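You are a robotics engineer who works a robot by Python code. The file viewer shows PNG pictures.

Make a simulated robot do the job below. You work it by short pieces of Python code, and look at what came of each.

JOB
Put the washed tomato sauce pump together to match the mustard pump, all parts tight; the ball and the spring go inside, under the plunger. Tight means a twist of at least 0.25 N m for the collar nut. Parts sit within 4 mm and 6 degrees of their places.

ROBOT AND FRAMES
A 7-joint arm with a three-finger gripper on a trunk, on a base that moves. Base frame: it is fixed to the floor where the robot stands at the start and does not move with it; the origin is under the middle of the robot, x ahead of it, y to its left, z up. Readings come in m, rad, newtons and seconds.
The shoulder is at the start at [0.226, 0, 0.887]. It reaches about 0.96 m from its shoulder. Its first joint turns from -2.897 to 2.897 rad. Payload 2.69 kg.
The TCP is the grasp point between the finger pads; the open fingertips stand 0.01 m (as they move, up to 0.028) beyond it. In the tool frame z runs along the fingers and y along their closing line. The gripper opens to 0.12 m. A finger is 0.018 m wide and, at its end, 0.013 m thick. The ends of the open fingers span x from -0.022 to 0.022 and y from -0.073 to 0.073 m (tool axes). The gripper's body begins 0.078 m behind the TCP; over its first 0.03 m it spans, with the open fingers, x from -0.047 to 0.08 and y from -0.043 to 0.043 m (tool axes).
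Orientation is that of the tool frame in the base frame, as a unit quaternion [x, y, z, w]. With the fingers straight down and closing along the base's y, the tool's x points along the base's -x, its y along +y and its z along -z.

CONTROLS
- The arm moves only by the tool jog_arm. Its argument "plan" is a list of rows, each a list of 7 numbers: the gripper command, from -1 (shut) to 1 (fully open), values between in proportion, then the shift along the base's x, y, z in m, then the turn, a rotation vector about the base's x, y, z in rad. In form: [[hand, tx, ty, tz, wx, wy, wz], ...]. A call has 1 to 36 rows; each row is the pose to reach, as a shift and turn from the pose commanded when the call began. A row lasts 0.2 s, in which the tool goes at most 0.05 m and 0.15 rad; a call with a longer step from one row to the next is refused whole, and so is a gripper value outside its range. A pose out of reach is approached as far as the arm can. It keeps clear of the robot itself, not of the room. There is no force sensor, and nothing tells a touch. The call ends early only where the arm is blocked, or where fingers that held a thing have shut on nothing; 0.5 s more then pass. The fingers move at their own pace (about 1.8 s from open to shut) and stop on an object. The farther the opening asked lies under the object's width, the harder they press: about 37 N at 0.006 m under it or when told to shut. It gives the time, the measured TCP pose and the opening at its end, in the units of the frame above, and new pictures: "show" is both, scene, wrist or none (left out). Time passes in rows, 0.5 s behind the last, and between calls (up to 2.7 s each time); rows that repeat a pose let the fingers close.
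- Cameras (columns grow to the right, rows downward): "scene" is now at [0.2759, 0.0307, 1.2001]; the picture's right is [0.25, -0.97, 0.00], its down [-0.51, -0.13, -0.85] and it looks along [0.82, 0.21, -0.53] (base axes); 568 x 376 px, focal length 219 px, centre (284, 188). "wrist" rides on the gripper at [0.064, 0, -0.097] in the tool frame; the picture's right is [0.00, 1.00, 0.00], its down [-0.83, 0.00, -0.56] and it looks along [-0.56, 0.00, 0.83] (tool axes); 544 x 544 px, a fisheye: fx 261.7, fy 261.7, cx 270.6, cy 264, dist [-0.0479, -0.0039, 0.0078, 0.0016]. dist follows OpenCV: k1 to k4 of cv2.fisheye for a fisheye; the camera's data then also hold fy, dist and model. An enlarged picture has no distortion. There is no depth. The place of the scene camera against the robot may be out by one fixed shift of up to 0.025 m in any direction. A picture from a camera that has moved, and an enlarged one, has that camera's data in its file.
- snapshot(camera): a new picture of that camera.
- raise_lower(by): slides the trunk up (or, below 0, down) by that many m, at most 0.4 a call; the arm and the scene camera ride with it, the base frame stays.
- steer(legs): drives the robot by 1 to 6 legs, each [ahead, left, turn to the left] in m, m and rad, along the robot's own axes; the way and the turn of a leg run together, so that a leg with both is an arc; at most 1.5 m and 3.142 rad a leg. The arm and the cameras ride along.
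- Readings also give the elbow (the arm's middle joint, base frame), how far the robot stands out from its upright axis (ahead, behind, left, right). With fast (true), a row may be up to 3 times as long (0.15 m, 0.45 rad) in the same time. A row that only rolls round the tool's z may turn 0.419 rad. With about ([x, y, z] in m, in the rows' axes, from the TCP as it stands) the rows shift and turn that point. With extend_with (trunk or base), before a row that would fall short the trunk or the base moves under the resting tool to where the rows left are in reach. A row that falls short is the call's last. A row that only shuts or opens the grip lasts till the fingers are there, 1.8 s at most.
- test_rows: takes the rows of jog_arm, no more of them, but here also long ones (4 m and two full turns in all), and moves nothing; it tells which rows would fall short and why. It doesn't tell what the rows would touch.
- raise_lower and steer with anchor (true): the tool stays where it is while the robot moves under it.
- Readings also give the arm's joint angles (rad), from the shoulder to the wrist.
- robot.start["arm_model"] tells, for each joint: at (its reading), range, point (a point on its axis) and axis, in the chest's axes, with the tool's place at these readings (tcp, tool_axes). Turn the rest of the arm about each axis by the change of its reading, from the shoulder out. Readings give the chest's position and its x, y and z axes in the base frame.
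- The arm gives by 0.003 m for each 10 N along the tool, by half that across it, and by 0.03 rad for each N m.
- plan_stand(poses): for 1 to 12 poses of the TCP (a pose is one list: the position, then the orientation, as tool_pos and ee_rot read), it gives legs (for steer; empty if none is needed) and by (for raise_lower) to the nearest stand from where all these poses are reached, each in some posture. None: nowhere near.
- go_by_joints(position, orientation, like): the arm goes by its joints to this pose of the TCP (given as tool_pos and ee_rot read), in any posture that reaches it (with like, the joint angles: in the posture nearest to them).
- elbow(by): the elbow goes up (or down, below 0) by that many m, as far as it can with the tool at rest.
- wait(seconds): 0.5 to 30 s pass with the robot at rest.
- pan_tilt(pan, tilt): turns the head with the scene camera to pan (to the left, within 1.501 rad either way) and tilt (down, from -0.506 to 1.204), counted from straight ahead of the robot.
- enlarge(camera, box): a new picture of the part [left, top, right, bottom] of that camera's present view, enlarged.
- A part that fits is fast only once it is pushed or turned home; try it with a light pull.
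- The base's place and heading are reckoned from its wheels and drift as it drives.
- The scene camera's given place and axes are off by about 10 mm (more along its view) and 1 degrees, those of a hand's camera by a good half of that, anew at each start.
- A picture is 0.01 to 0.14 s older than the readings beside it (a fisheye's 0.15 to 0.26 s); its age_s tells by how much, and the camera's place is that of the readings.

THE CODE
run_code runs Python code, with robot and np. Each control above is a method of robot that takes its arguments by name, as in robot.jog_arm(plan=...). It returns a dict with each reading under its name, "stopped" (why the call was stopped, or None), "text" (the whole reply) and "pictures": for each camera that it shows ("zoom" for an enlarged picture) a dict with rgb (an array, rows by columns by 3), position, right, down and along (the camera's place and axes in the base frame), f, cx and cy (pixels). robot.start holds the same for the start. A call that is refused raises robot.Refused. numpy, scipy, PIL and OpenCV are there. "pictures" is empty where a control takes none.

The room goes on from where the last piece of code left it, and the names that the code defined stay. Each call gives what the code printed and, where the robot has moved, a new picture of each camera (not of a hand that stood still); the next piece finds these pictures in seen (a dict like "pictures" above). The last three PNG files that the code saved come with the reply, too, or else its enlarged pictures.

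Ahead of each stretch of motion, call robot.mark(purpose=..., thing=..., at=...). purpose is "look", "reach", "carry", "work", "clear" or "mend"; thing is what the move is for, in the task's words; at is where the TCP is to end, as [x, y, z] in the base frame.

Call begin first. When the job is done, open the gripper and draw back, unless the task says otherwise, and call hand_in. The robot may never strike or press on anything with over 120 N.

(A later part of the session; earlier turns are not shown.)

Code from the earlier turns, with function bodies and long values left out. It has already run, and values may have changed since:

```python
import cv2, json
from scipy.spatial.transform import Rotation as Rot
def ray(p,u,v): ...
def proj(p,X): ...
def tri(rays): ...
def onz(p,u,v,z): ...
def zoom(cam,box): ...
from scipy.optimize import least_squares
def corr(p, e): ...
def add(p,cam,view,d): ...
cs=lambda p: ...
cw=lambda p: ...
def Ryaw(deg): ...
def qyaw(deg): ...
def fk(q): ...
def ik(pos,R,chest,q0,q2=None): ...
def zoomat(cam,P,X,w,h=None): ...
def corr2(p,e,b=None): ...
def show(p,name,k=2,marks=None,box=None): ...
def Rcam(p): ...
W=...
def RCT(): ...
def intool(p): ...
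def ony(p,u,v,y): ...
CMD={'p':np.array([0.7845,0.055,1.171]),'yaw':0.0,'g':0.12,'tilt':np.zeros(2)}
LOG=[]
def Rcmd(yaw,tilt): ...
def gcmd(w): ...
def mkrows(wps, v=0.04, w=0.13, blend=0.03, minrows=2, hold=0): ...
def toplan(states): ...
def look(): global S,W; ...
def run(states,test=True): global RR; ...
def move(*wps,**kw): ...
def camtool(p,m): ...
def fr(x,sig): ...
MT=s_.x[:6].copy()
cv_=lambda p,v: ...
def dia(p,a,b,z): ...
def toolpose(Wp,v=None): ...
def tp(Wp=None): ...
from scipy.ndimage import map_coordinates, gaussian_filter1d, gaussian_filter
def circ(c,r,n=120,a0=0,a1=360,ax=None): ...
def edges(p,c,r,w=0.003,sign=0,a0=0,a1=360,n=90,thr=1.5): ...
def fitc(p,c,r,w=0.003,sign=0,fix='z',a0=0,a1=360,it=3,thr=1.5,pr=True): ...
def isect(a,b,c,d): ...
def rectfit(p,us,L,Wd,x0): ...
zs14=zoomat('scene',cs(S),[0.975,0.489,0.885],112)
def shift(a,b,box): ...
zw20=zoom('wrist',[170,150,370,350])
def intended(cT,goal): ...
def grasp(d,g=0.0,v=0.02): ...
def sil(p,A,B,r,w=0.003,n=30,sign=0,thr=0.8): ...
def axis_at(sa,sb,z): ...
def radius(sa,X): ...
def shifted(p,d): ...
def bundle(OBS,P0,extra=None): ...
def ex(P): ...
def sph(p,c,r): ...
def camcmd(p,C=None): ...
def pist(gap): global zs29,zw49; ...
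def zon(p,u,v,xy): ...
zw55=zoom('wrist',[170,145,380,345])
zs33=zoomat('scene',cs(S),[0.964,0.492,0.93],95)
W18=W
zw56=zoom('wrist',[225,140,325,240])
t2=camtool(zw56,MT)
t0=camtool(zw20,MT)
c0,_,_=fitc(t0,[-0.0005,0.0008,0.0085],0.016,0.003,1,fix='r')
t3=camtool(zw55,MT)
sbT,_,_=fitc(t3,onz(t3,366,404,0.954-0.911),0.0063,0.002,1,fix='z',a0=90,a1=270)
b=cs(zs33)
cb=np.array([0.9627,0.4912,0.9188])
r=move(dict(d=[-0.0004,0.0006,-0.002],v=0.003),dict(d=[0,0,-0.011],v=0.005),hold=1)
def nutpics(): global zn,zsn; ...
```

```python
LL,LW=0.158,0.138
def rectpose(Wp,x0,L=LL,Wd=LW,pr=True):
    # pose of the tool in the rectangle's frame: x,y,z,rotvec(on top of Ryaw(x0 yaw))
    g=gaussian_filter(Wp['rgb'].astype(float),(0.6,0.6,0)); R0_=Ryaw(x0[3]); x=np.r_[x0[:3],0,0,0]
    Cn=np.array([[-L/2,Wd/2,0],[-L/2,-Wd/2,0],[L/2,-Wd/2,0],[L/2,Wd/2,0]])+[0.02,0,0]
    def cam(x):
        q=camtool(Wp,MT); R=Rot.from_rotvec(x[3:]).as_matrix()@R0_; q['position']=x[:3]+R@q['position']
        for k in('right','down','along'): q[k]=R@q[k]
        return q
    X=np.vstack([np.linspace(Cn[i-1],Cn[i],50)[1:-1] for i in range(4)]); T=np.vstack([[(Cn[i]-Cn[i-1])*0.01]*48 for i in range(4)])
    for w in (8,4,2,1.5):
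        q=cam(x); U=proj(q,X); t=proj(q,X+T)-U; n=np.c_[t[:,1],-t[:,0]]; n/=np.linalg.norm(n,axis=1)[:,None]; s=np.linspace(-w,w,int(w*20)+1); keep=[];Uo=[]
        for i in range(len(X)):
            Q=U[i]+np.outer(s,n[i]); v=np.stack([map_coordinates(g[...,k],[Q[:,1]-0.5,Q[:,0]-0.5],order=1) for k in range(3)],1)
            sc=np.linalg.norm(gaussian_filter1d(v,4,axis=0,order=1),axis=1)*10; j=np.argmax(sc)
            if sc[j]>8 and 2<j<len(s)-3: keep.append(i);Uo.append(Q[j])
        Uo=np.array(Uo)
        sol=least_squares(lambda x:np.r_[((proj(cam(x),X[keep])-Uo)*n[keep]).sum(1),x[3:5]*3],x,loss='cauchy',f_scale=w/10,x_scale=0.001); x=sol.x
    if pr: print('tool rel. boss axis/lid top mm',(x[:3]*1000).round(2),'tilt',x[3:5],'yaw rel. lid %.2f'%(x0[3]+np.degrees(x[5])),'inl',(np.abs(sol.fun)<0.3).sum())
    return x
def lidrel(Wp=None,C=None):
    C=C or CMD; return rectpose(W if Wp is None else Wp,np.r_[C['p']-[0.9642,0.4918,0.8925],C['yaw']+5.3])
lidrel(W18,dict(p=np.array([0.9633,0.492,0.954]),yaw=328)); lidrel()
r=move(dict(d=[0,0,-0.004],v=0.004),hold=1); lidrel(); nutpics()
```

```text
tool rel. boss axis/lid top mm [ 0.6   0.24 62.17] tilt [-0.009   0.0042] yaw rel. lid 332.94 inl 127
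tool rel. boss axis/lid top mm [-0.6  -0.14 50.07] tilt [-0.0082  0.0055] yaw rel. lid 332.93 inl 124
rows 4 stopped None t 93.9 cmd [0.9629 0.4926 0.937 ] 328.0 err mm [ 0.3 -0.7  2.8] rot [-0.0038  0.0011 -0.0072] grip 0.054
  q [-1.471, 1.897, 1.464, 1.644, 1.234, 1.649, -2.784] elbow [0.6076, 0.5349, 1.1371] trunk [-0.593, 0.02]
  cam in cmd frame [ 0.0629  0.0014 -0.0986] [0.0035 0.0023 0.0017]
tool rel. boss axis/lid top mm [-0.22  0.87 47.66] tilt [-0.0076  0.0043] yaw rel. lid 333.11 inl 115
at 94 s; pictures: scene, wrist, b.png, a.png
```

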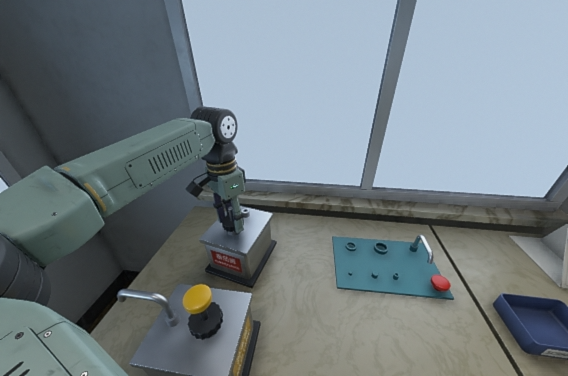

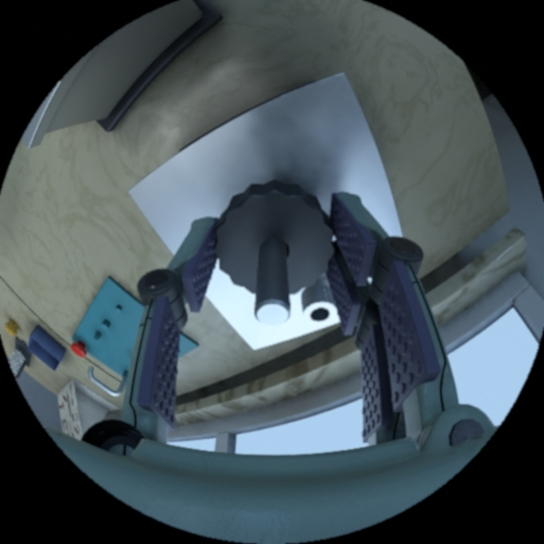

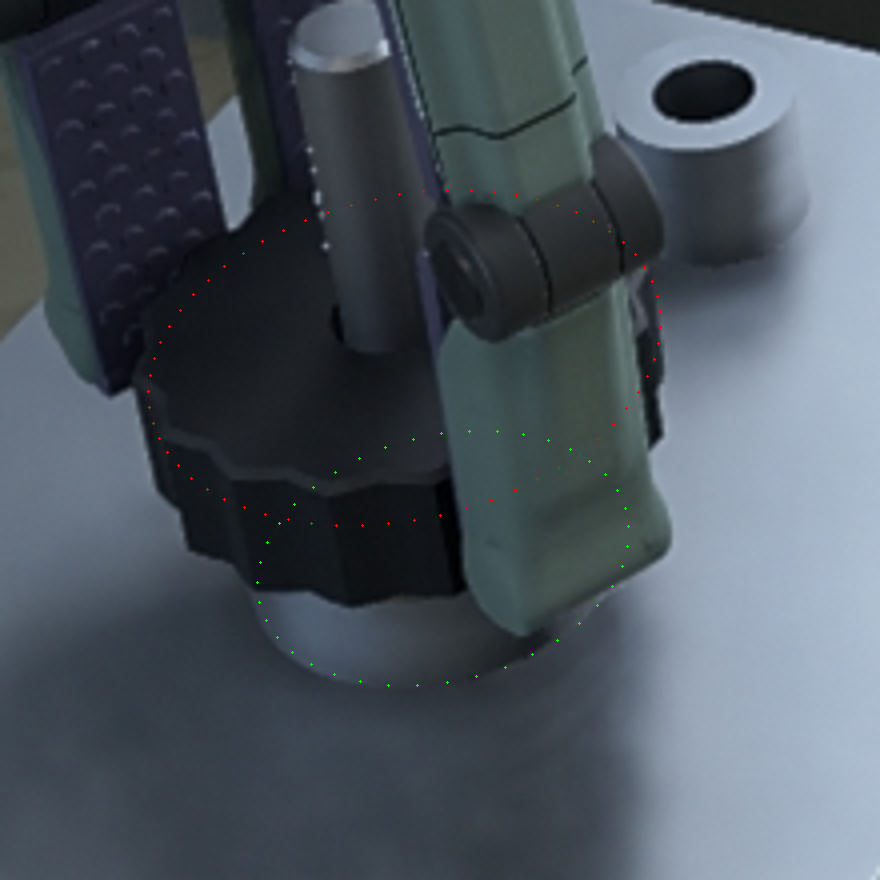

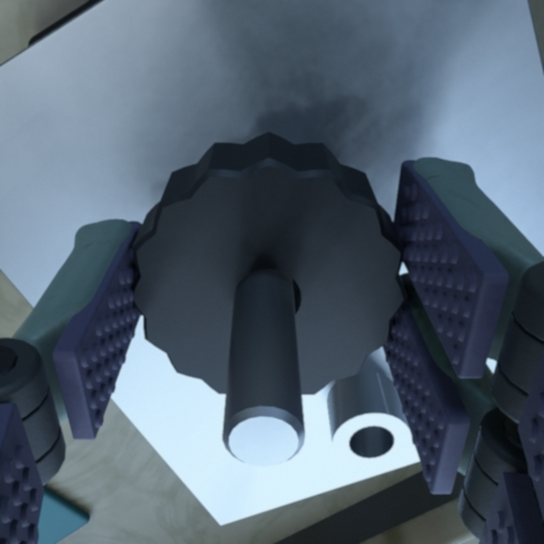

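```python
robot.mark(purpose='work',thing='collar nut',at=[0.964,0.4918,0.933])
try:
    r=move(dict(p=[0.9636,0.492,0.9355],yaw=228),w=0.3,hold=1)
except robot.Refused as e:
    print('refused',e); r=move(dict(p=[0.9636,0.492,0.9355],yaw=228),w=0.145,hold=1)
lidrel(); nutpics()
```

```text
rows 9 stopped None t 95.9 cmd [0.9636 0.492  0.9355] 228.0 err mm [ 0.6 -0.1  4. ] rot [0.0037 0.0016 0.0009] grip 0.054
  q [-1.456, 1.81, 1.386, 1.646, 1.319, 1.733, -1.077] elbow [0.6111, 0.5395, 1.1088] trunk [-0.593, 0.02]
  cam in cmd frame [ 0.0632 -0.0004 -0.0995] [ 0.0032  0.0052 -0.0067]
tool rel. boss axis/lid top mm [-0.48  0.32 46.57] tilt [ 0.0039 -0.0085] yaw rel. lid 235.49 inl 124
at 96 s; pictures: scene, wrist, b.png, a.png
```

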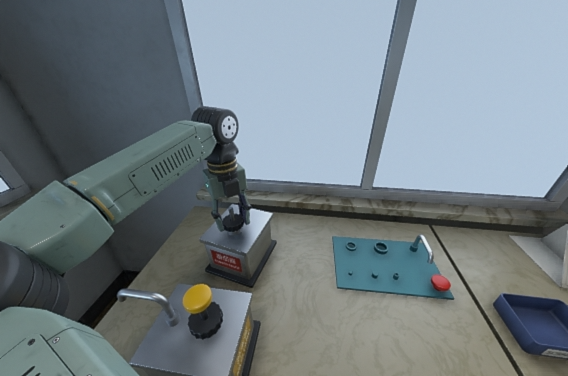

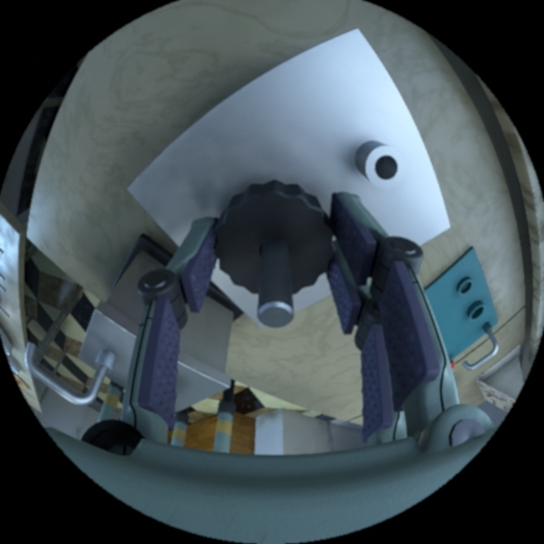

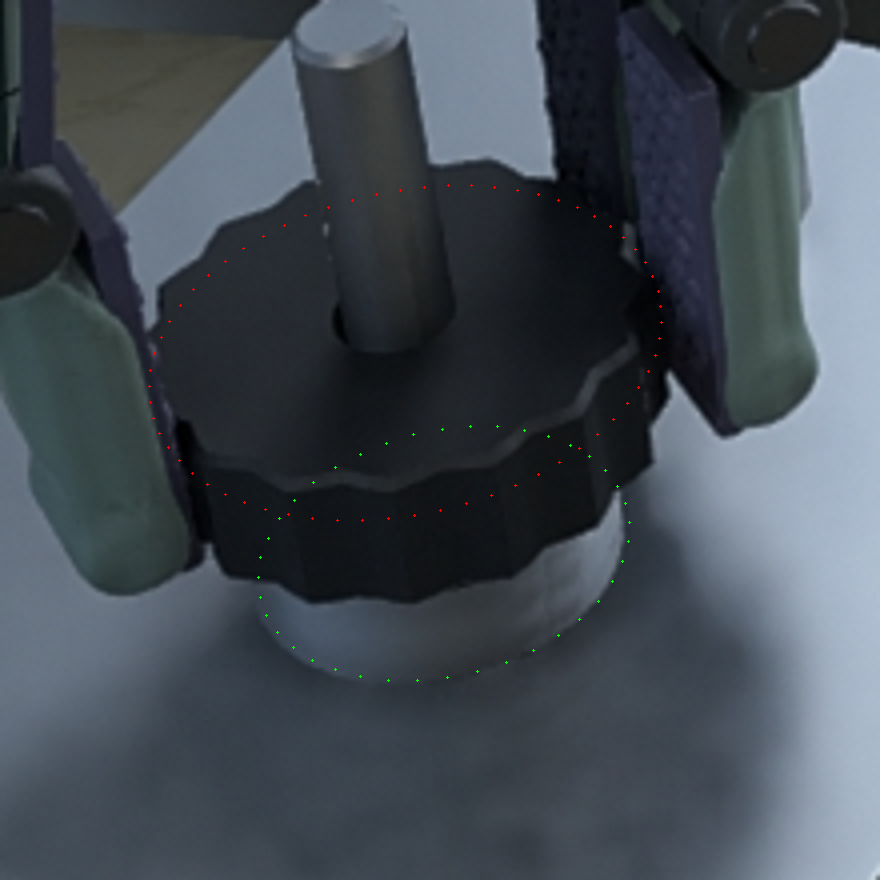

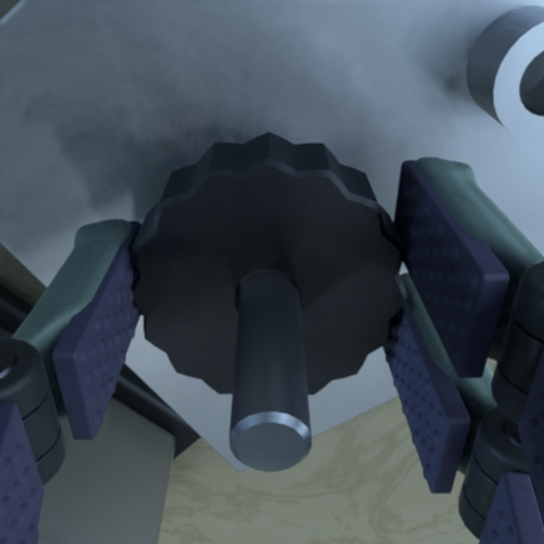

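```python
def jarcheck():
    z_=zoomat('scene',cs(S),[0.975,0.489,0.885],112); print('label',shift(zs14,z_,(160,312,280,365)),'foot',shift(zs14,z_,(440,225,500,300)),'sill',shift(zs14,z_,(55,8,130,90))); return z_
jarcheck()
r=move(dict(p=[0.9645,0.492,0.9345],yaw=100),dict(p=[0.9636,0.4924,0.934],yaw=4),w=0.3,hold=1)
lidrel(); nutpics(); show(jarcheck(),'c.png',1)
```

```text
label [ 4.1514 -4.3377  0.9293] foot [ 0.8524 -3.2473  0.9963] sill [ 5.0676 -0.937   0.9752]
NOT RUN: would fall short: row 12, 13, 14, 15, 16 (row 12: the arm would meet the robot's body; short by 0.0 m and 1.03 rad; another posture of the arm reaches the last pose; with extend_with the robot looks for a place from which the rows are in reach)
tool rel. boss axis/lid top mm [-0.48  0.32 46.57] tilt [ 0.0039 -0.0085] yaw rel. lid 235.49 inl 124
label [ 4.1525 -4.3379  0.9292] foot [ 0.8481 -3.2501  0.9962] sill [ 5.0697 -0.9385  0.975 ]
at 96 s; pictures: scene, wrist, b.png, a.png, c.png
```

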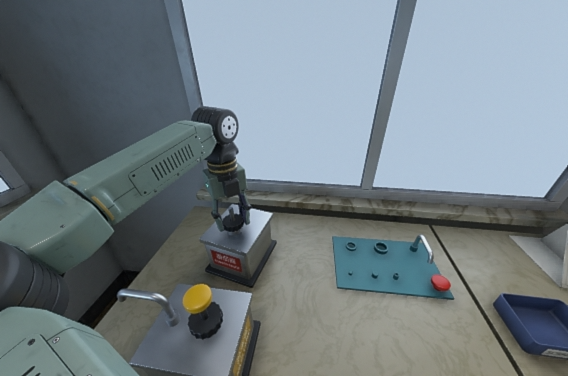

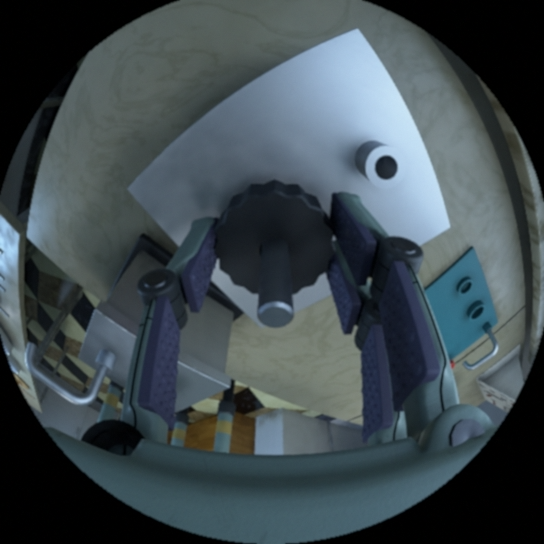

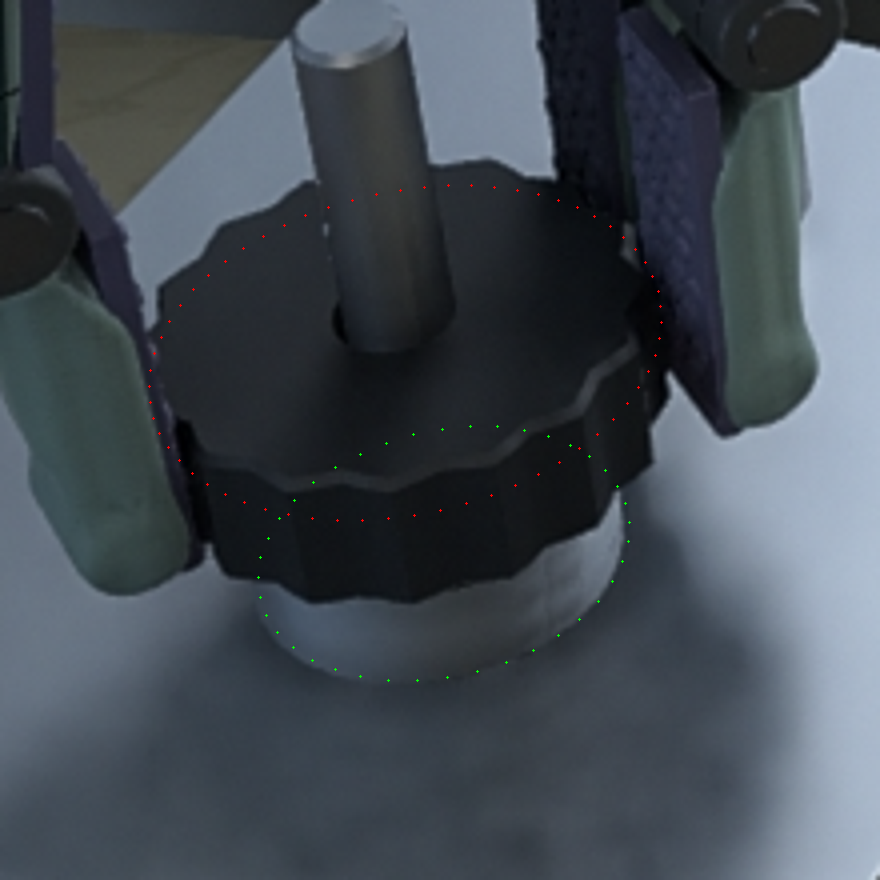

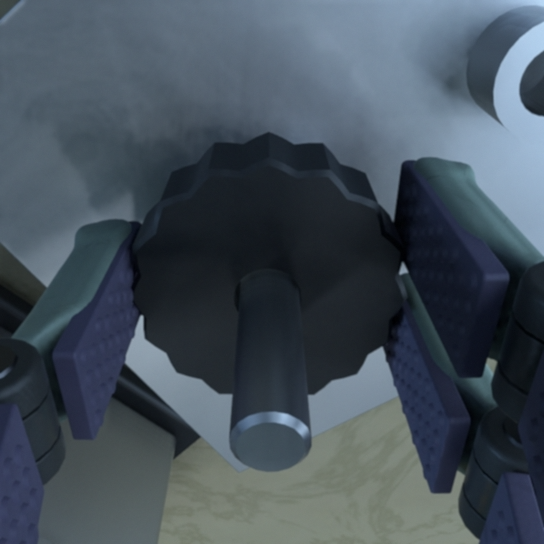

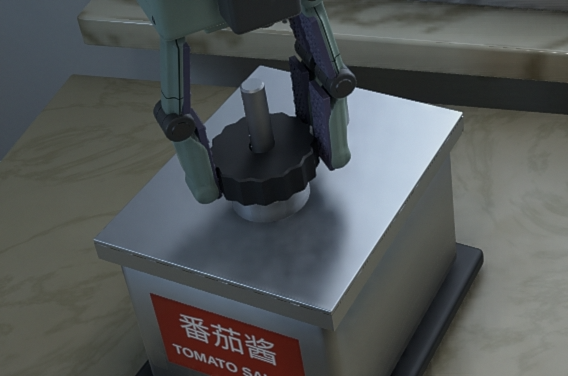

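```python
def toplan(states):
    R0_=Rcmd(CMD['yaw'],CMD['tilt']); rows=[]
    for s in states:
        if not np.any(s[4:6]) and not np.any(CMD['tilt']): rv=[0,0,s[3]-np.radians(CMD['yaw'])]
        else: rv=Rot.from_matrix(Rcmd(np.degrees(s[3]),s[4:6])@R0_.T).as_rotvec()
        rows.append([gcmd(s[6])]+[float(a) for a in (s[:3]-CMD['p'])]+[float(a) for a in rv])
    return rows
def rewarp(b,a):
    k=a['f']/b['f']; M=np.array([[k,0,a['cx']-k*b['cx']+0.5*k-0.5],[0,k,a['cy']-k*b['cy']+0.5*k-0.5]]); q=dict(a); q['rgb']=cv2.warpAffine(b['rgb'],M,a['rgb'].shape[1::-1]); return q
def jarcheck():
    z_=rewarp(zoomat('scene',cs(S),[0.975,0.489,0.885],114),zs14); print('label',shift(zs14,z_,(160,312,280,365)),'foot',shift(zs14,z_,(440,225,500,300)),'sill',shift(zs14,z_,(55,8,130,90))); return z_
jarcheck()
r=move(dict(p=[0.9645,0.492,0.9345],yaw=100),dict(p=[0.9636,0.4924,0.934],yaw=4),w=0.3,hold=1)
lidrel(); nutpics(); show(jarcheck(),'c.png',1)
```

```text
label [0.5077 0.0215 0.9524] foot [ 0.2975 -0.1378  0.9962] sill [ 0.2647 -0.2517  0.9748]
rows 16 stopped None t 99.2 cmd [0.9636 0.4924 0.934 ] 4.0 err mm [ 0.7 -0.4  4.2] rot [-0.0039 -0.0021 -0.0038] grip 0.0536
  q [-1.449, 1.747, 1.335, 1.649, 1.368, 1.785, 2.826] elbow [0.6157, 0.5431, 1.0891] trunk [-0.593, 0.02]
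  cam in cmd frame [ 0.0648 -0.0002 -0.1002] [ 0.004   0.0009 -0.0026]
tool rel. boss axis/lid top mm [ 0.12  0.54 46.21] tilt [-0.0071  0.0078] yaw rel. lid 11.08 inl 109
label [0.4129 0.7332 0.9602] foot [0.0742 0.6968 0.9969] sill [-24.8636  -1.8483   0.6558]
at 99 s; pictures: scene, wrist, b.png, a.png, c.png
```

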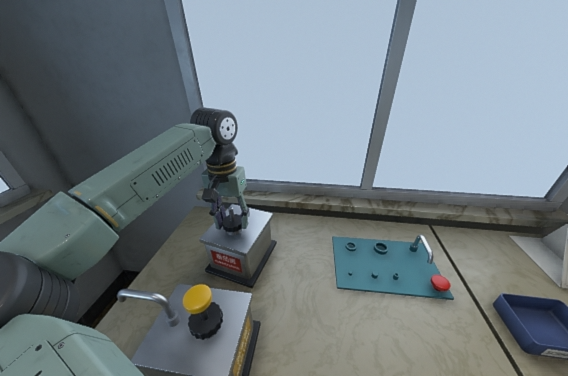

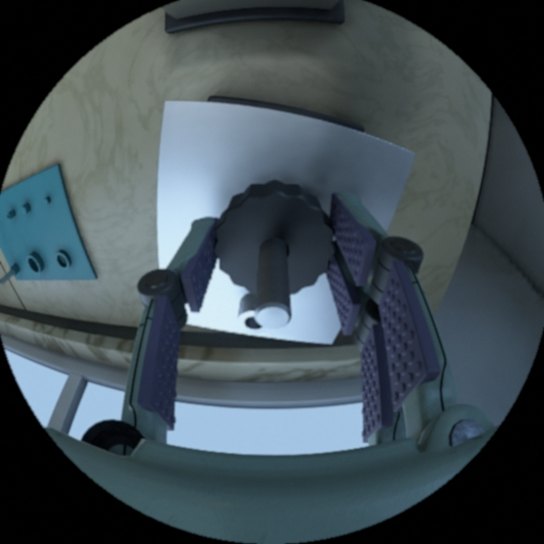

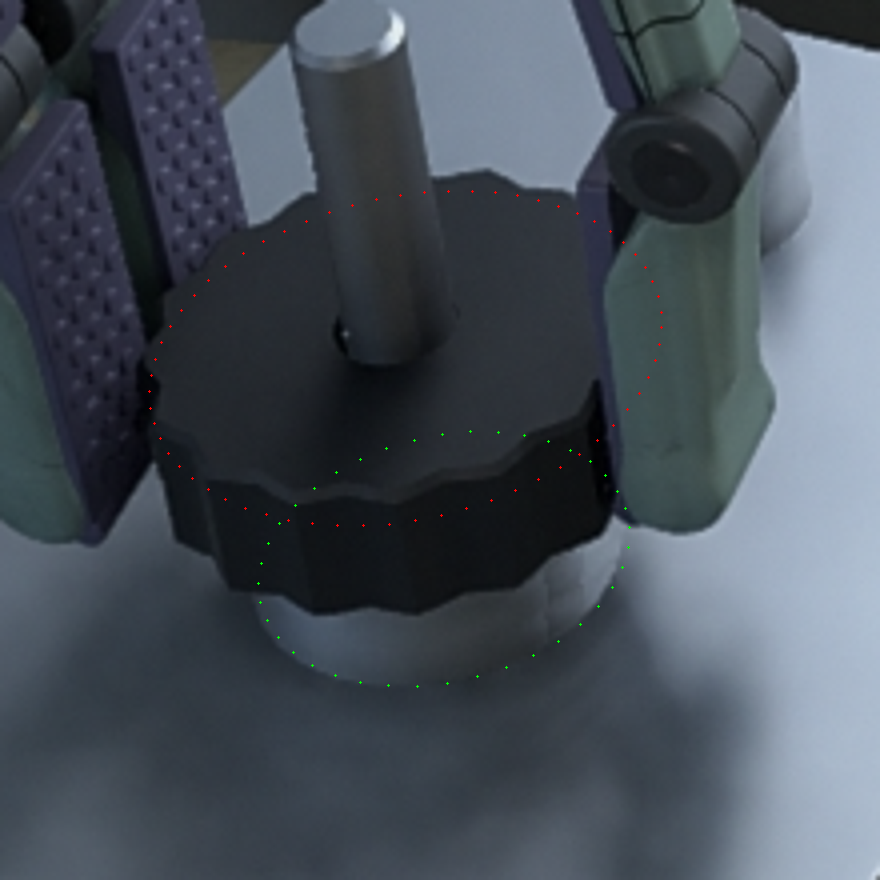

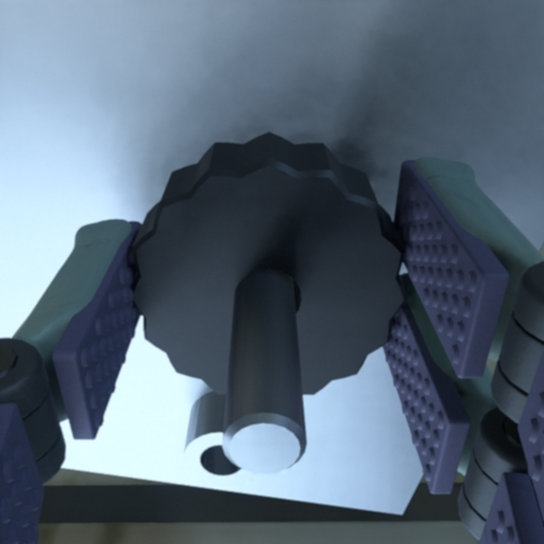

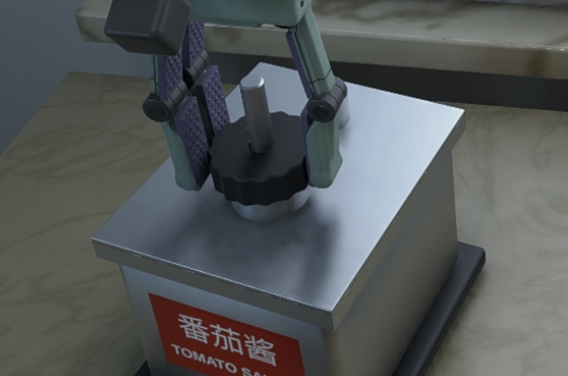

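```python
def rewind(z,yaw=319,g=0.0505):
    st=mkrows([dict(p=[CMD['p'][0],CMD['p'][1],z],v=0.01)],minrows=1); op=st[-1].copy(); op[6]=0.062
    C=dict(CMD); CMD.update(p=op[:3].copy(),g=0.062)
    back=mkrows([dict(p=[0.9645,0.492,z],yaw=min(100,(yaw+C['yaw'])/2) if C['yaw']<100 else (yaw+C['yaw'])/2),dict(p=[0.9633,0.4922,z],yaw=yaw)],w=0.38); CMD.update(C)
    cl=back[-1].copy(); cl[6]=g
    return run(np.vstack([st,op,back,back[-1],cl]))
rewind(0.938); lidrel()
zn0=zoom('wrist',[170,145,380,345]); show(zn0,'c.png',1)
r=move(dict(p=[0.9636,0.492,0.936],yaw=228),dict(p=[0.9645,0.492,0.935],yaw=100),dict(p=[0.9636,0.4924,0.9345],yaw=4),w=0.3,hold=1)
lidrel(); nutpics(); jarcheck();
```

```text
rows 20 stopped None t 104.0 cmd [0.9633 0.4922 0.938 ] 319.0 err mm [ 1.4 -0.6  0.6] rot [0.     0.     0.0006] grip 0.0542
  q [-1.477, 1.939, 1.503, 1.649, 1.199, 1.606, -2.621] elbow [0.6016, 0.5261, 1.1452] trunk [-0.593, 0.02]
  cam in cmd frame [ 0.0641  0.0004 -0.0963] [ 0.0005  0.003  -0.0053]
tool rel. boss axis/lid top mm [-0.05  0.07 46.26] tilt [-0.0028  0.0025] yaw rel. lid 324.59 inl 123
rows 21 stopped None t 108.5 cmd [0.9636 0.4924 0.9345] 4.0 err mm [-0.7 -1.5  2. ] rot [-0.0019 -0.0021 -0.0098] grip 0.0542
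  q [-1.457, 1.791, 1.374, 1.653, 1.333, 1.744, 2.838] elbow [0.6117, 0.5396, 1.1003] trunk [-0.593, 0.02]
  cam in cmd frame [ 0.0631 -0.0007 -0.0967] [0.0002 0.0014 0.0038]
tool rel. boss axis/lid top mm [ 0.68 -0.01 44.71] tilt [-0.0033  0.0062] yaw rel. lid 9.26 inl 116
label [ 0.206  -0.3185  0.9645] foot [ 0.075  -0.3808  0.9966] sill [-23.7654  -2.8063   0.6628]
at 108 s; pictures: scene, wrist, c.png, b.png, a.png
```

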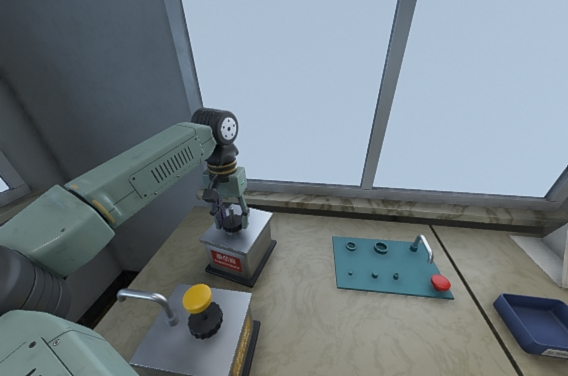

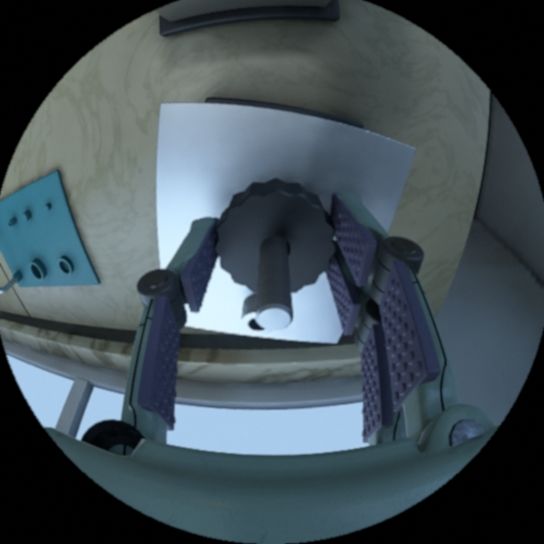

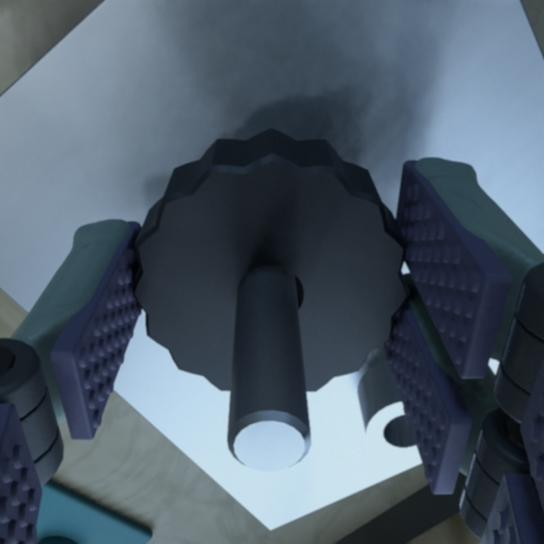

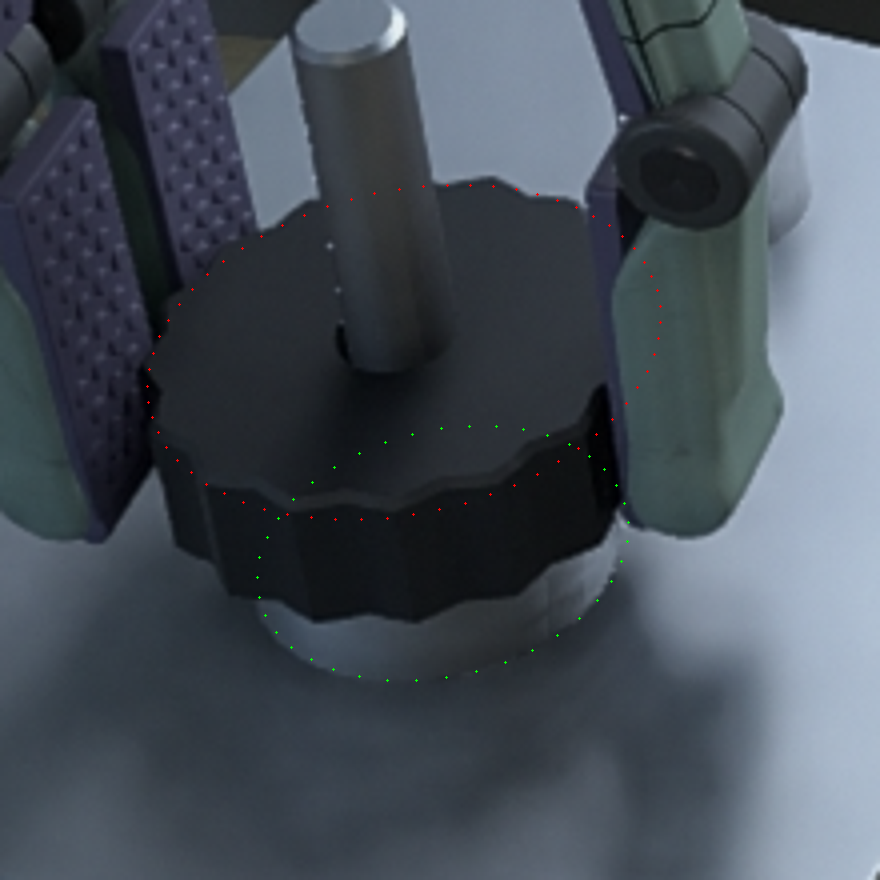

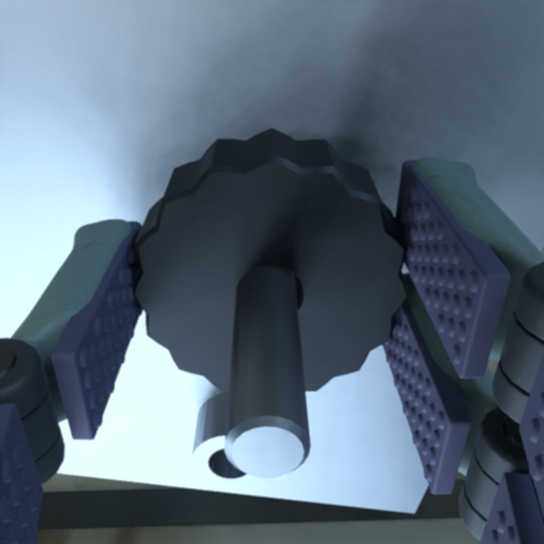

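```python
rewind(0.9355,g=0.052); lidrel()
zn0=zoom('wrist',[170,145,380,345])
def toothphase(z_,zz=0.0115):
    t=camtool(z_,MT); g=gaussian_filter(z_['rgb'].astype(float).mean(2),0.8); an=np.radians(np.arange(-50,50,0.5)); rs=np.linspace(0.0235,0.031,76); out=[]
    for a in an:
        U=proj(t,np.c_[-0.0008+rs*np.cos(a),0.0003+rs*np.sin(a),np.full(len(rs),zz+0.0175)]); v=map_coordinates(g,[U[:,1]-0.5,U[:,0]-0.5],order=1); out.append(rs[np.argmax(gaussian_filter1d(v,2,order=1))])
    A=np.c_[np.cos(16*an),np.sin(16*an),an**0,an,an**2]; c=np.linalg.lstsq(A,np.array(out),rcond=None)[0]
    return np.degrees(np.arctan2(c[1],c[0]))/16,np.hypot(c[0],c[1])*1000
print(toothphase(zn0))
def cpos(yaw,z): return [np.interp(yaw,[4,100,228,319],[0.9636,0.9645,0.9636,0.9633]),np.interp(yaw,[4,100,228,319],[0.4924,0.492,0.492,0.4922]),z]
def turn(yaw,z,w=0.25):
    r=move(dict(p=cpos(yaw,z),yaw=yaw),w=w,hold=1); x=lidrel(); nutpics(); ph=toothphase(zn)
    lag=Rot.from_matrix(Rot.from_quat(r['ee_rot']).as_matrix()@Ryaw(yaw).T).as_rotvec()[2]
    print('  tooth',ph,'lag',lag,'lid turn',-np.degrees(x[5]-lag)); return r,lag,ph[0],np.degrees(x[5])
ph0=toothphase(zn0)[0]
for y,z in [(200,0.934),(140,0.9337),(90,0.9334),(45,0.9332),(4,0.933)]:
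    r,lag,ph,rel=turn(y,z)
    if r['stopped'] or lag>0.004 or abs(ph-ph0)>1.5: break
```

```text
rows 20 stopped None t 113.3 cmd [0.9633 0.4922 0.9355] 319.0 err mm [-0.2 -1.7  0.7] rot [ 0.003  -0.0033 -0.0057] grip 0.0537
  q [-1.477, 1.93, 1.497, 1.655, 1.21, 1.607, -2.621] elbow [0.6032, 0.5316, 1.1427] trunk [-0.593, 0.02]
  cam in cmd frame [ 0.064  -0.0004 -0.0956] [-0.0034  0.0023  0.0017]
tool rel. boss axis/lid top mm [ 0.54  0.07 43.9 ] tilt [-0.001   0.0003] yaw rel. lid 324.47 inl 124
(np.float64(0.5341267534160813), np.float64(0.7724317183030981))
rows 11 stopped None t 115.6 cmd [0.9638 0.492  0.934 ] 200.0 err mm [-0.1 -0.3  1.5] rot [ 0.0003 -0.002  -0.0053] grip 0.0537
  q [-1.459, 1.803, 1.388, 1.655, 1.325, 1.728, -0.581] elbow [0.6123, 0.5421, 1.104] trunk [-0.593, 0.02]
  cam in cmd frame [ 0.0639  0.0008 -0.0974] [0.002  0.0049 0.0031]
tool rel. boss axis/lid top mm [-1.28 -0.52 42.7 ] tilt [ 0.003  -0.0115] yaw rel. lid 207.15 inl 126
  tooth (np.float64(0.7210200610830173), np.float64(0.774951555459339)) lag -0.005284073893794151 lid turn -2.1569706676659743
rows 7 stopped None t 117.1 cmd [0.9642 0.492  0.9337] 140.0 err mm [-0.3  0.   1.4] rot [ 0.0038 -0.0014 -0.0016] grip 0.0537
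  q [-1.457, 1.792, 1.379, 1.653, 1.335, 1.738, 0.459] elbow [0.6126, 0.5415, 1.1017] trunk [-0.593, 0.02]
  cam in cmd frame [ 0.0641  0.     -0.097 ] [ 0.0029  0.0006 -0.0022]
tool rel. boss axis/lid top mm [-0.77 -0.11 42.63] tilt [ 0.0025 -0.0034] yaw rel. lid 146.79 inl 135
  tooth (np.float64(0.8383642492173412), np.float64(0.7821888932458785)) lag -0.001630248642636027 lid turn -1.5791333095795577
rows 6 stopped None t 118.4 cmd [0.9644 0.492  0.9334] 90.0 err mm [ 0.5 -0.1  1.1] rot [-0.     -0.0028 -0.0085] grip 0.0537
  q [-1.454, 1.778, 1.367, 1.651, 1.346, 1.751, 1.335] elbow [0.6126, 0.5453, 1.097] trunk [-0.593, 0.02]
  cam in cmd frame [ 0.0636  0.0005 -0.0978] [0.0053 0.0018 0.0023]
tool rel. boss axis/lid top mm [ 0.71  0.05 42.07] tilt [0.004  0.0091] yaw rel. lid 96.55 inl 130
  tooth (np.float64(0.9777409173383111), np.float64(0.7876727158555952)) lag -0.008486506348509969 lid turn -1.7411564387488778
rows 6 stopped None t 119.7 cmd [0.964  0.4922 0.9332] 45.0 err mm [ 1.1 -0.5  1.1] rot [ 0.0034 -0.0029 -0.0103] grip 0.0537
  q [-1.454, 1.78, 1.37, 1.655, 1.346, 1.745, 2.119] elbow [0.6126, 0.542, 1.0943] trunk [-0.593, 0.02]
  cam in cmd frame [ 0.064  -0.0004 -0.0971] [-0.0006 -0.001   0.0034]
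tool rel. boss axis/lid top mm [ 3.22  0.78 44.37] tilt [-0.0002  0.0418] yaw rel. lid 51.21 inl 126
  tooth (np.float64(1.2476657055133573), np.float64(0.7848507731155094)) lag -0.010274968919184413 lid turn -1.4944912028158654
rows 6 stopped None t 121.6 cmd [0.9636 0.4924 0.933 ] 4.0 err mm [ 1.3 -0.2  1.1] rot [-0.0001  0.002  -0.0058] grip 0.0537
  q [-1.443, 1.738, 1.333, 1.648, 1.382, 1.794, 2.826] elbow [0.6182, 0.5471, 1.0857] trunk [-0.593, 0.02]
  cam in cmd frame [ 0.0625  0.0002 -0.0965] [-0.0005  0.0043  0.0002]
tool rel. boss axis/lid top mm [ 0.88  0.24 41.83] tilt [-0.0007  0.0101] yaw rel. lid 8.96 inl 116
  tooth (np.float64(4.248891825457298), np.float64(0.4691817591518924)) lag -0.005771001611581712 lid turn 0.004777095379214115
at 122 s; pictures: scene, wrist, b.png, a.png
```

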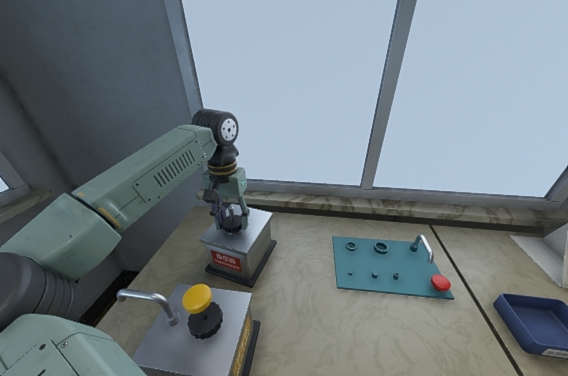

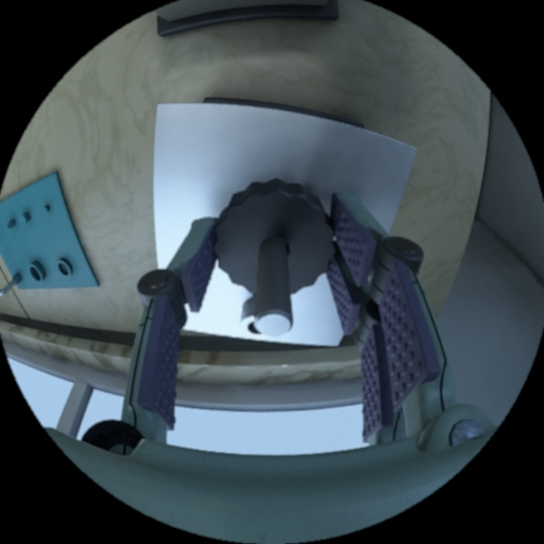

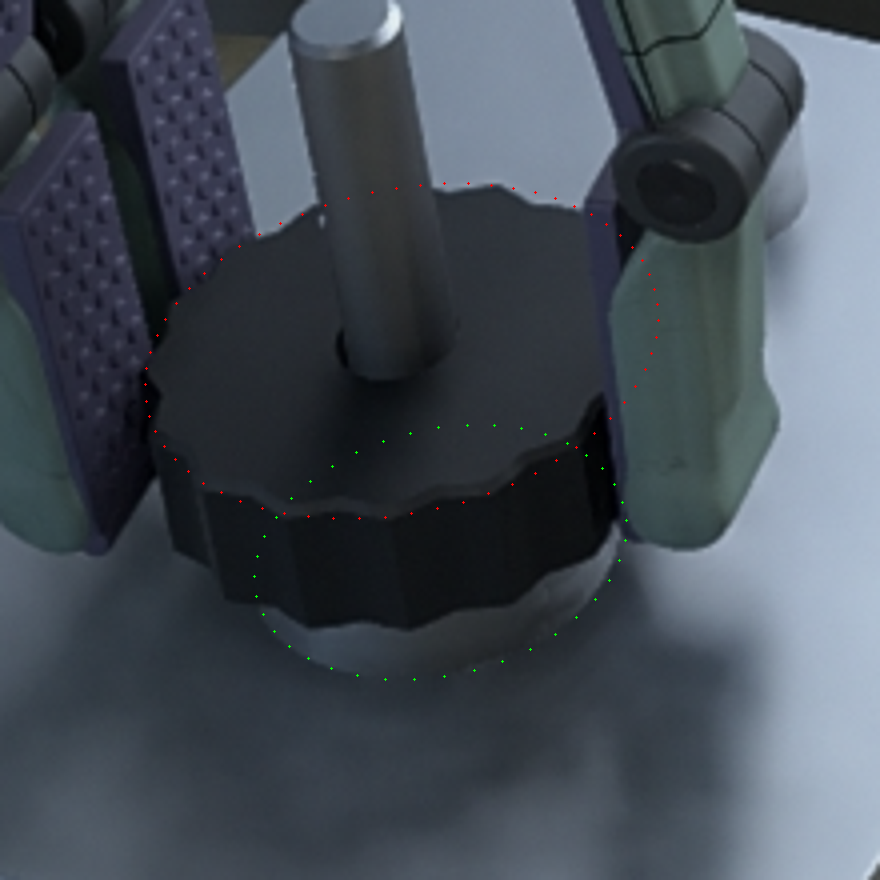

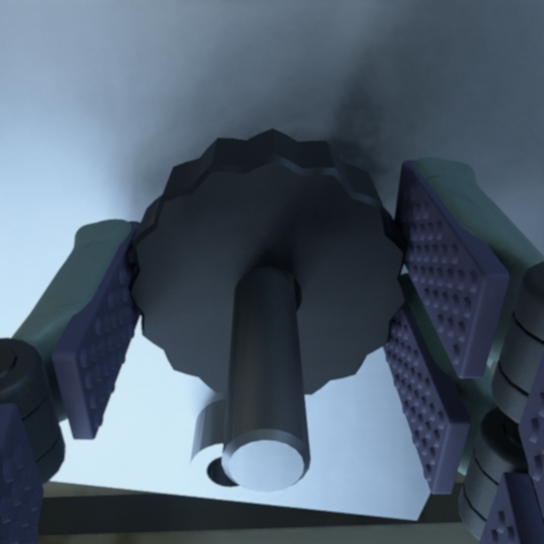

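```python
rewind(0.9335,yaw=274,g=0.052); lidrel()
zn0=zoom('wrist',[170,145,380,345]); ph0=toothphase(zn0)[0]; print(ph0)
for y in [220,180,150,120,90,60,30,4]:
    r,lag,ph,rel=turn(y,0.9322-(274-y)/360*0.002)
    if r['stopped'] or lag>0.004 or abs(ph-ph0)>1.5: break
show(zn0,'c.png',1)
```

```text
rows 18 stopped None t 126.7 cmd [0.9633 0.4922 0.9335] 274.0 err mm [-0.7 -1.5  0.4] rot [ 0.0015 -0.0014 -0.0048] grip 0.0537
  q [-1.477, 1.929, 1.501, 1.653, 1.21, 1.607, -1.834] elbow [0.6035, 0.5295, 1.1467] trunk [-0.593, 0.02]
  cam in cmd frame [ 0.0628  0.0009 -0.0979] [-0.0004  0.0029  0.0023]
tool rel. boss axis/lid top mm [ 0.64 -0.45 43.04] tilt [-0.004   0.0049] yaw rel. lid 279.32 inl 116
1.3384183111682035
rows 7 stopped None t 128.3 cmd [0.9637 0.492  0.9319] 220.0 err mm [-1.4 -1.   1.7] rot [ 0.0012  0.0026 -0.0066] grip 0.0537
  q [-1.466, 1.85, 1.433, 1.653, 1.281, 1.682, -0.915] elbow [0.61, 0.5376, 1.1211] trunk [-0.593, 0.02]
  cam in cmd frame [ 0.0636  0.0001 -0.0979] [0.0013 0.002  0.0027]
tool rel. boss axis/lid top mm [-1.43 -0.71 42.02] tilt [ 0.0034 -0.0108] yaw rel. lid 226.85 inl 136
  tooth (np.float64(1.4261389366817445), np.float64(0.7360168515853486)) lag -0.00656900004465455 lid turn -1.9229441124801248
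rows 6 stopped None t 129.6 cmd [0.9639 0.492  0.9317] 180.0 err mm [0.1 0.2 2.6] rot [ 0.004  0.002 -0.002] grip 0.0537
  q [-1.459, 1.803, 1.391, 1.655, 1.326, 1.728, -0.237] elbow [0.6135, 0.5378, 1.1069] trunk [-0.593, 0.02]
  cam in cmd frame [ 0.0651  0.0008 -0.0981] [ 0.0034  0.0013 -0.0015]
tool rel. boss axis/lid top mm [-1.01 -0.33 41.92] tilt [ 0.001  -0.0023] yaw rel. lid 186.82 inl 123
  tooth (np.float64(1.604930809223577), np.float64(0.7616781749280312)) lag -0.0019999960000142776 lid turn -1.6320363492885894
rows 5 stopped None t 130.6 cmd [0.9641 0.492  0.9315] 150.0 err mm [0.3 0.3 2.3] rot [0.0063 0.0004 0.0016] grip 0.0532
  q [-1.459, 1.803, 1.393, 1.655, 1.326, 1.726, 0.283] elbow [0.6135, 0.5378, 1.1069] trunk [-0.593, 0.02]
  cam in cmd frame [ 0.0643 -0.0003 -0.098 ] [ 0.0038  0.0014 -0.0075]
tool rel. boss axis/lid top mm [-0.97 -0.26 41.31] tilt [ 0.0038 -0.0058] yaw rel. lid 158.40 inl 135
  tooth (np.float64(1.9346929833874529), np.float64(0.7653678518356536)) lag 0.0016208904871711219 lid turn -3.009336167528277
rows 5 stopped None t 132.0 cmd [0.9644 0.492  0.9313] 120.0 err mm [-0.4 -0.1  0.5] rot [ 0.0025 -0.0037 -0.    ] grip 0.0541
  q [-1.452, 1.768, 1.363, 1.653, 1.356, 1.754, 0.803] elbow [0.6162, 0.5432, 1.0942] trunk [-0.593, 0.02]
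  cam in cmd frame [ 0.0641 -0.0004 -0.0965] [ 0.0018  0.0025 -0.0055]
tool rel. boss axis/lid top mm [ 0.53 -0.95 39.98] tilt [ 0.0042 -0.0037] yaw rel. lid 126.40 inl 125
  tooth (np.float64(6.787728975104461), np.float64(0.72040691046496)) lag -2.5404300998429367e-05 lid turn -1.1049583512948151
at 132 s; pictures: scene, wrist, b.png, a.png, c.png
```

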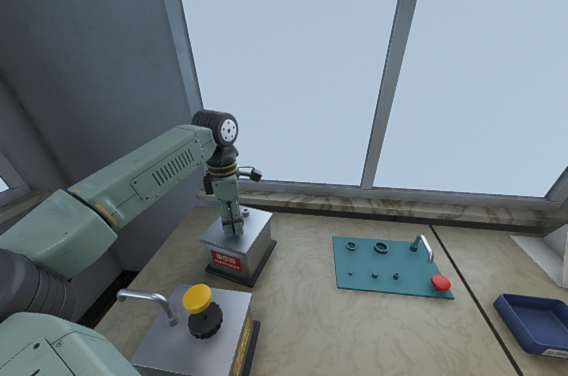

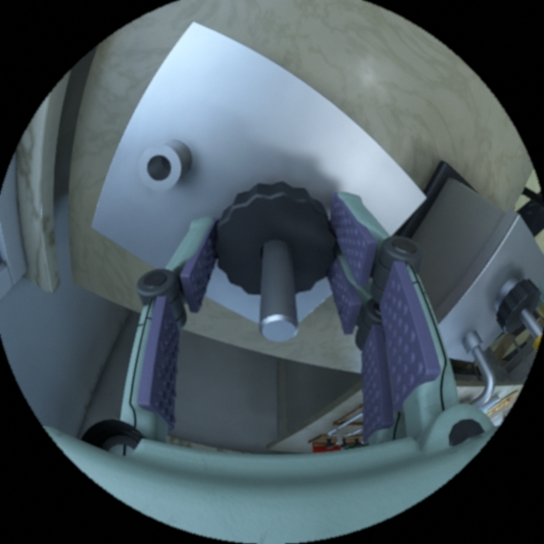

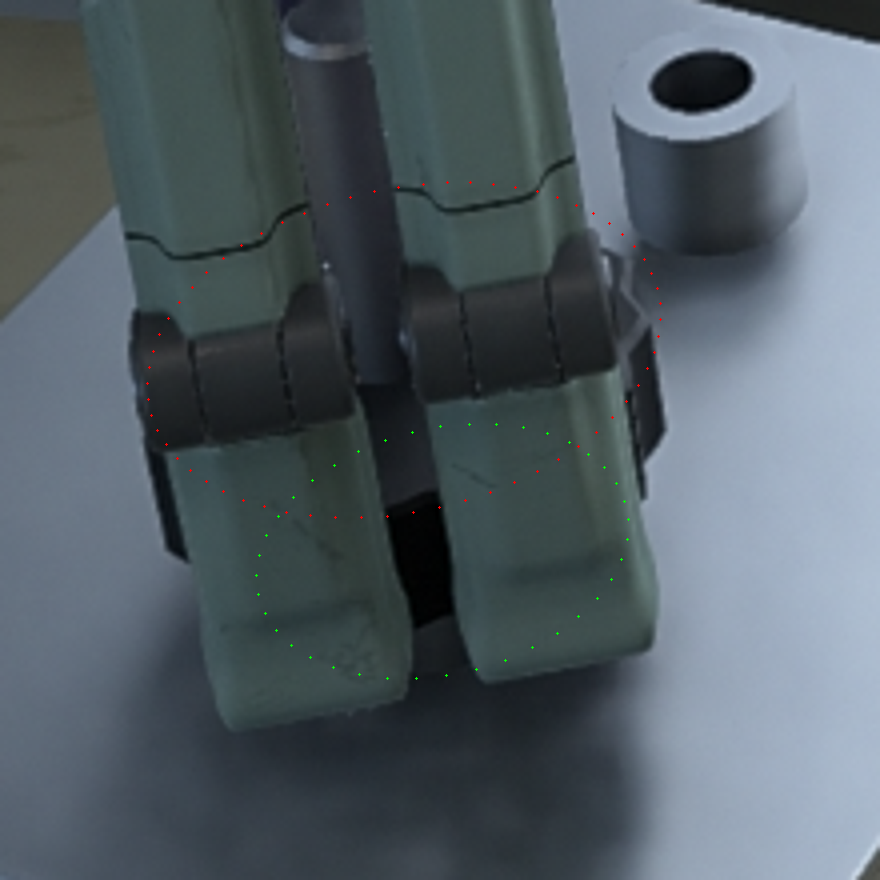

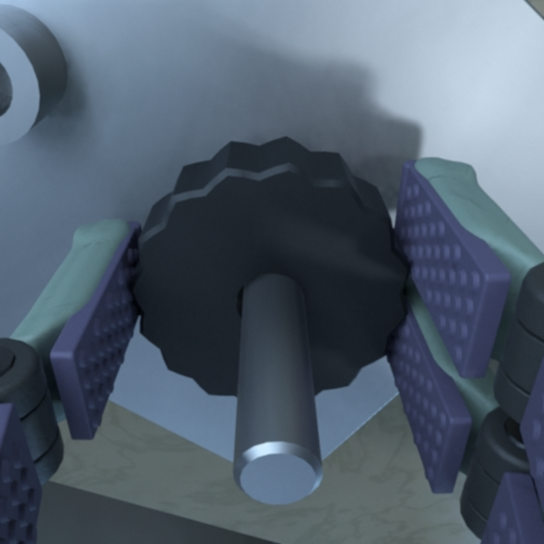

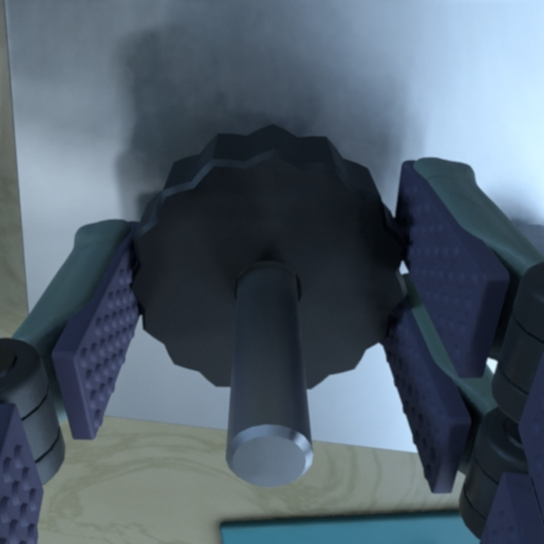

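```python
jarcheck()
def lagall():
    R=Ryaw(CMD['yaw']); a=Rot.from_matrix(Rot.from_quat(RR['ee_rot']).as_matrix()@R.T).as_rotvec()[2]
    b=Rot.from_matrix(toolpose(W)[1]@R.T).as_rotvec()[2]; c=Rot.from_matrix(fk(np.array(RR['joint angles']))[1]@R.T).as_rotvec()[2]
    return np.array([a,b,c])
for C,r_,w_ in LOG[-14:]:
    R=Ryaw(C['yaw']); print(round(C['yaw']),np.array([Rot.from_matrix(M@R.T).as_rotvec()[2] for M in (Rot.from_quat(r_['ee_rot']).as_matrix(),toolpose(w_)[1],fk(np.array(r_['joint angles']))[1])]))
cl=mkrows([dict(g=0.044)])[-1]; C=dict(CMD); CMD['g']=0.044; st=mkrows([dict(yaw=116,d=[0,0,-0.001])],w=0.04,hold=1); CMD.update(C)
run(np.vstack([cl,cl,st])); lidrel(); nutpics(); print(lagall(),toothphase(zn)); jarcheck();
```

```text
label [ 0.1002 -0.4676  0.9413] foot [ 0.0552 -0.6789  0.997 ] sill [-2.6848 -1.1593  0.9197]
4 [-0.0038  0.0009  0.0021]
319 [0.0006 0.0035 0.0038]
4 [-0.0098 -0.0056 -0.0047]
319 [-0.0057 -0.0035 -0.0036]
200 [-0.0053 -0.0049 -0.0047]
140 [-0.0016  0.0004  0.002 ]
90 [-0.0085 -0.0041 -0.003 ]
45 [-0.0103 -0.0051 -0.0048]
4 [-0.0058 -0.002  -0.0002]
274 [-0.0048 -0.0041 -0.0019]
220 [-0.0066 -0.0044 -0.0055]
180 [-0.002  -0.0003  0.0012]
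150 [0.0016 0.0057 0.0052]
120 [-0.      0.0037  0.0025]
rows 7 stopped None t 133.7 cmd [0.9644 0.492  0.9303] 116.0 err mm [-0.2  0.2  1.5] rot [ 0.0034 -0.0021  0.0187] grip 0.0536
  q [-1.452, 1.765, 1.361, 1.651, 1.358, 1.758, 0.855] elbow [0.615, 0.5443, 1.0905] trunk [-0.593, 0.02]
  cam in cmd frame [ 0.0639 -0.0027 -0.0971] [ 0.004   0.0007 -0.0216]
tool rel. boss axis/lid top mm [ 0.24 -0.86 39.86] tilt [ 0.0033 -0.0071] yaw rel. lid 123.87 inl 127
[0.0187 0.0199 0.0223] (np.float64(6.550842611566624), np.float64(0.7298620646355872))
label [-0.0295 -0.2904  0.96  ] foot [-0.0142 -0.5608  0.9964] sill [-2.7186 -0.948   0.9074]
at 134 s; pictures: scene, wrist, b.png, a.png
```

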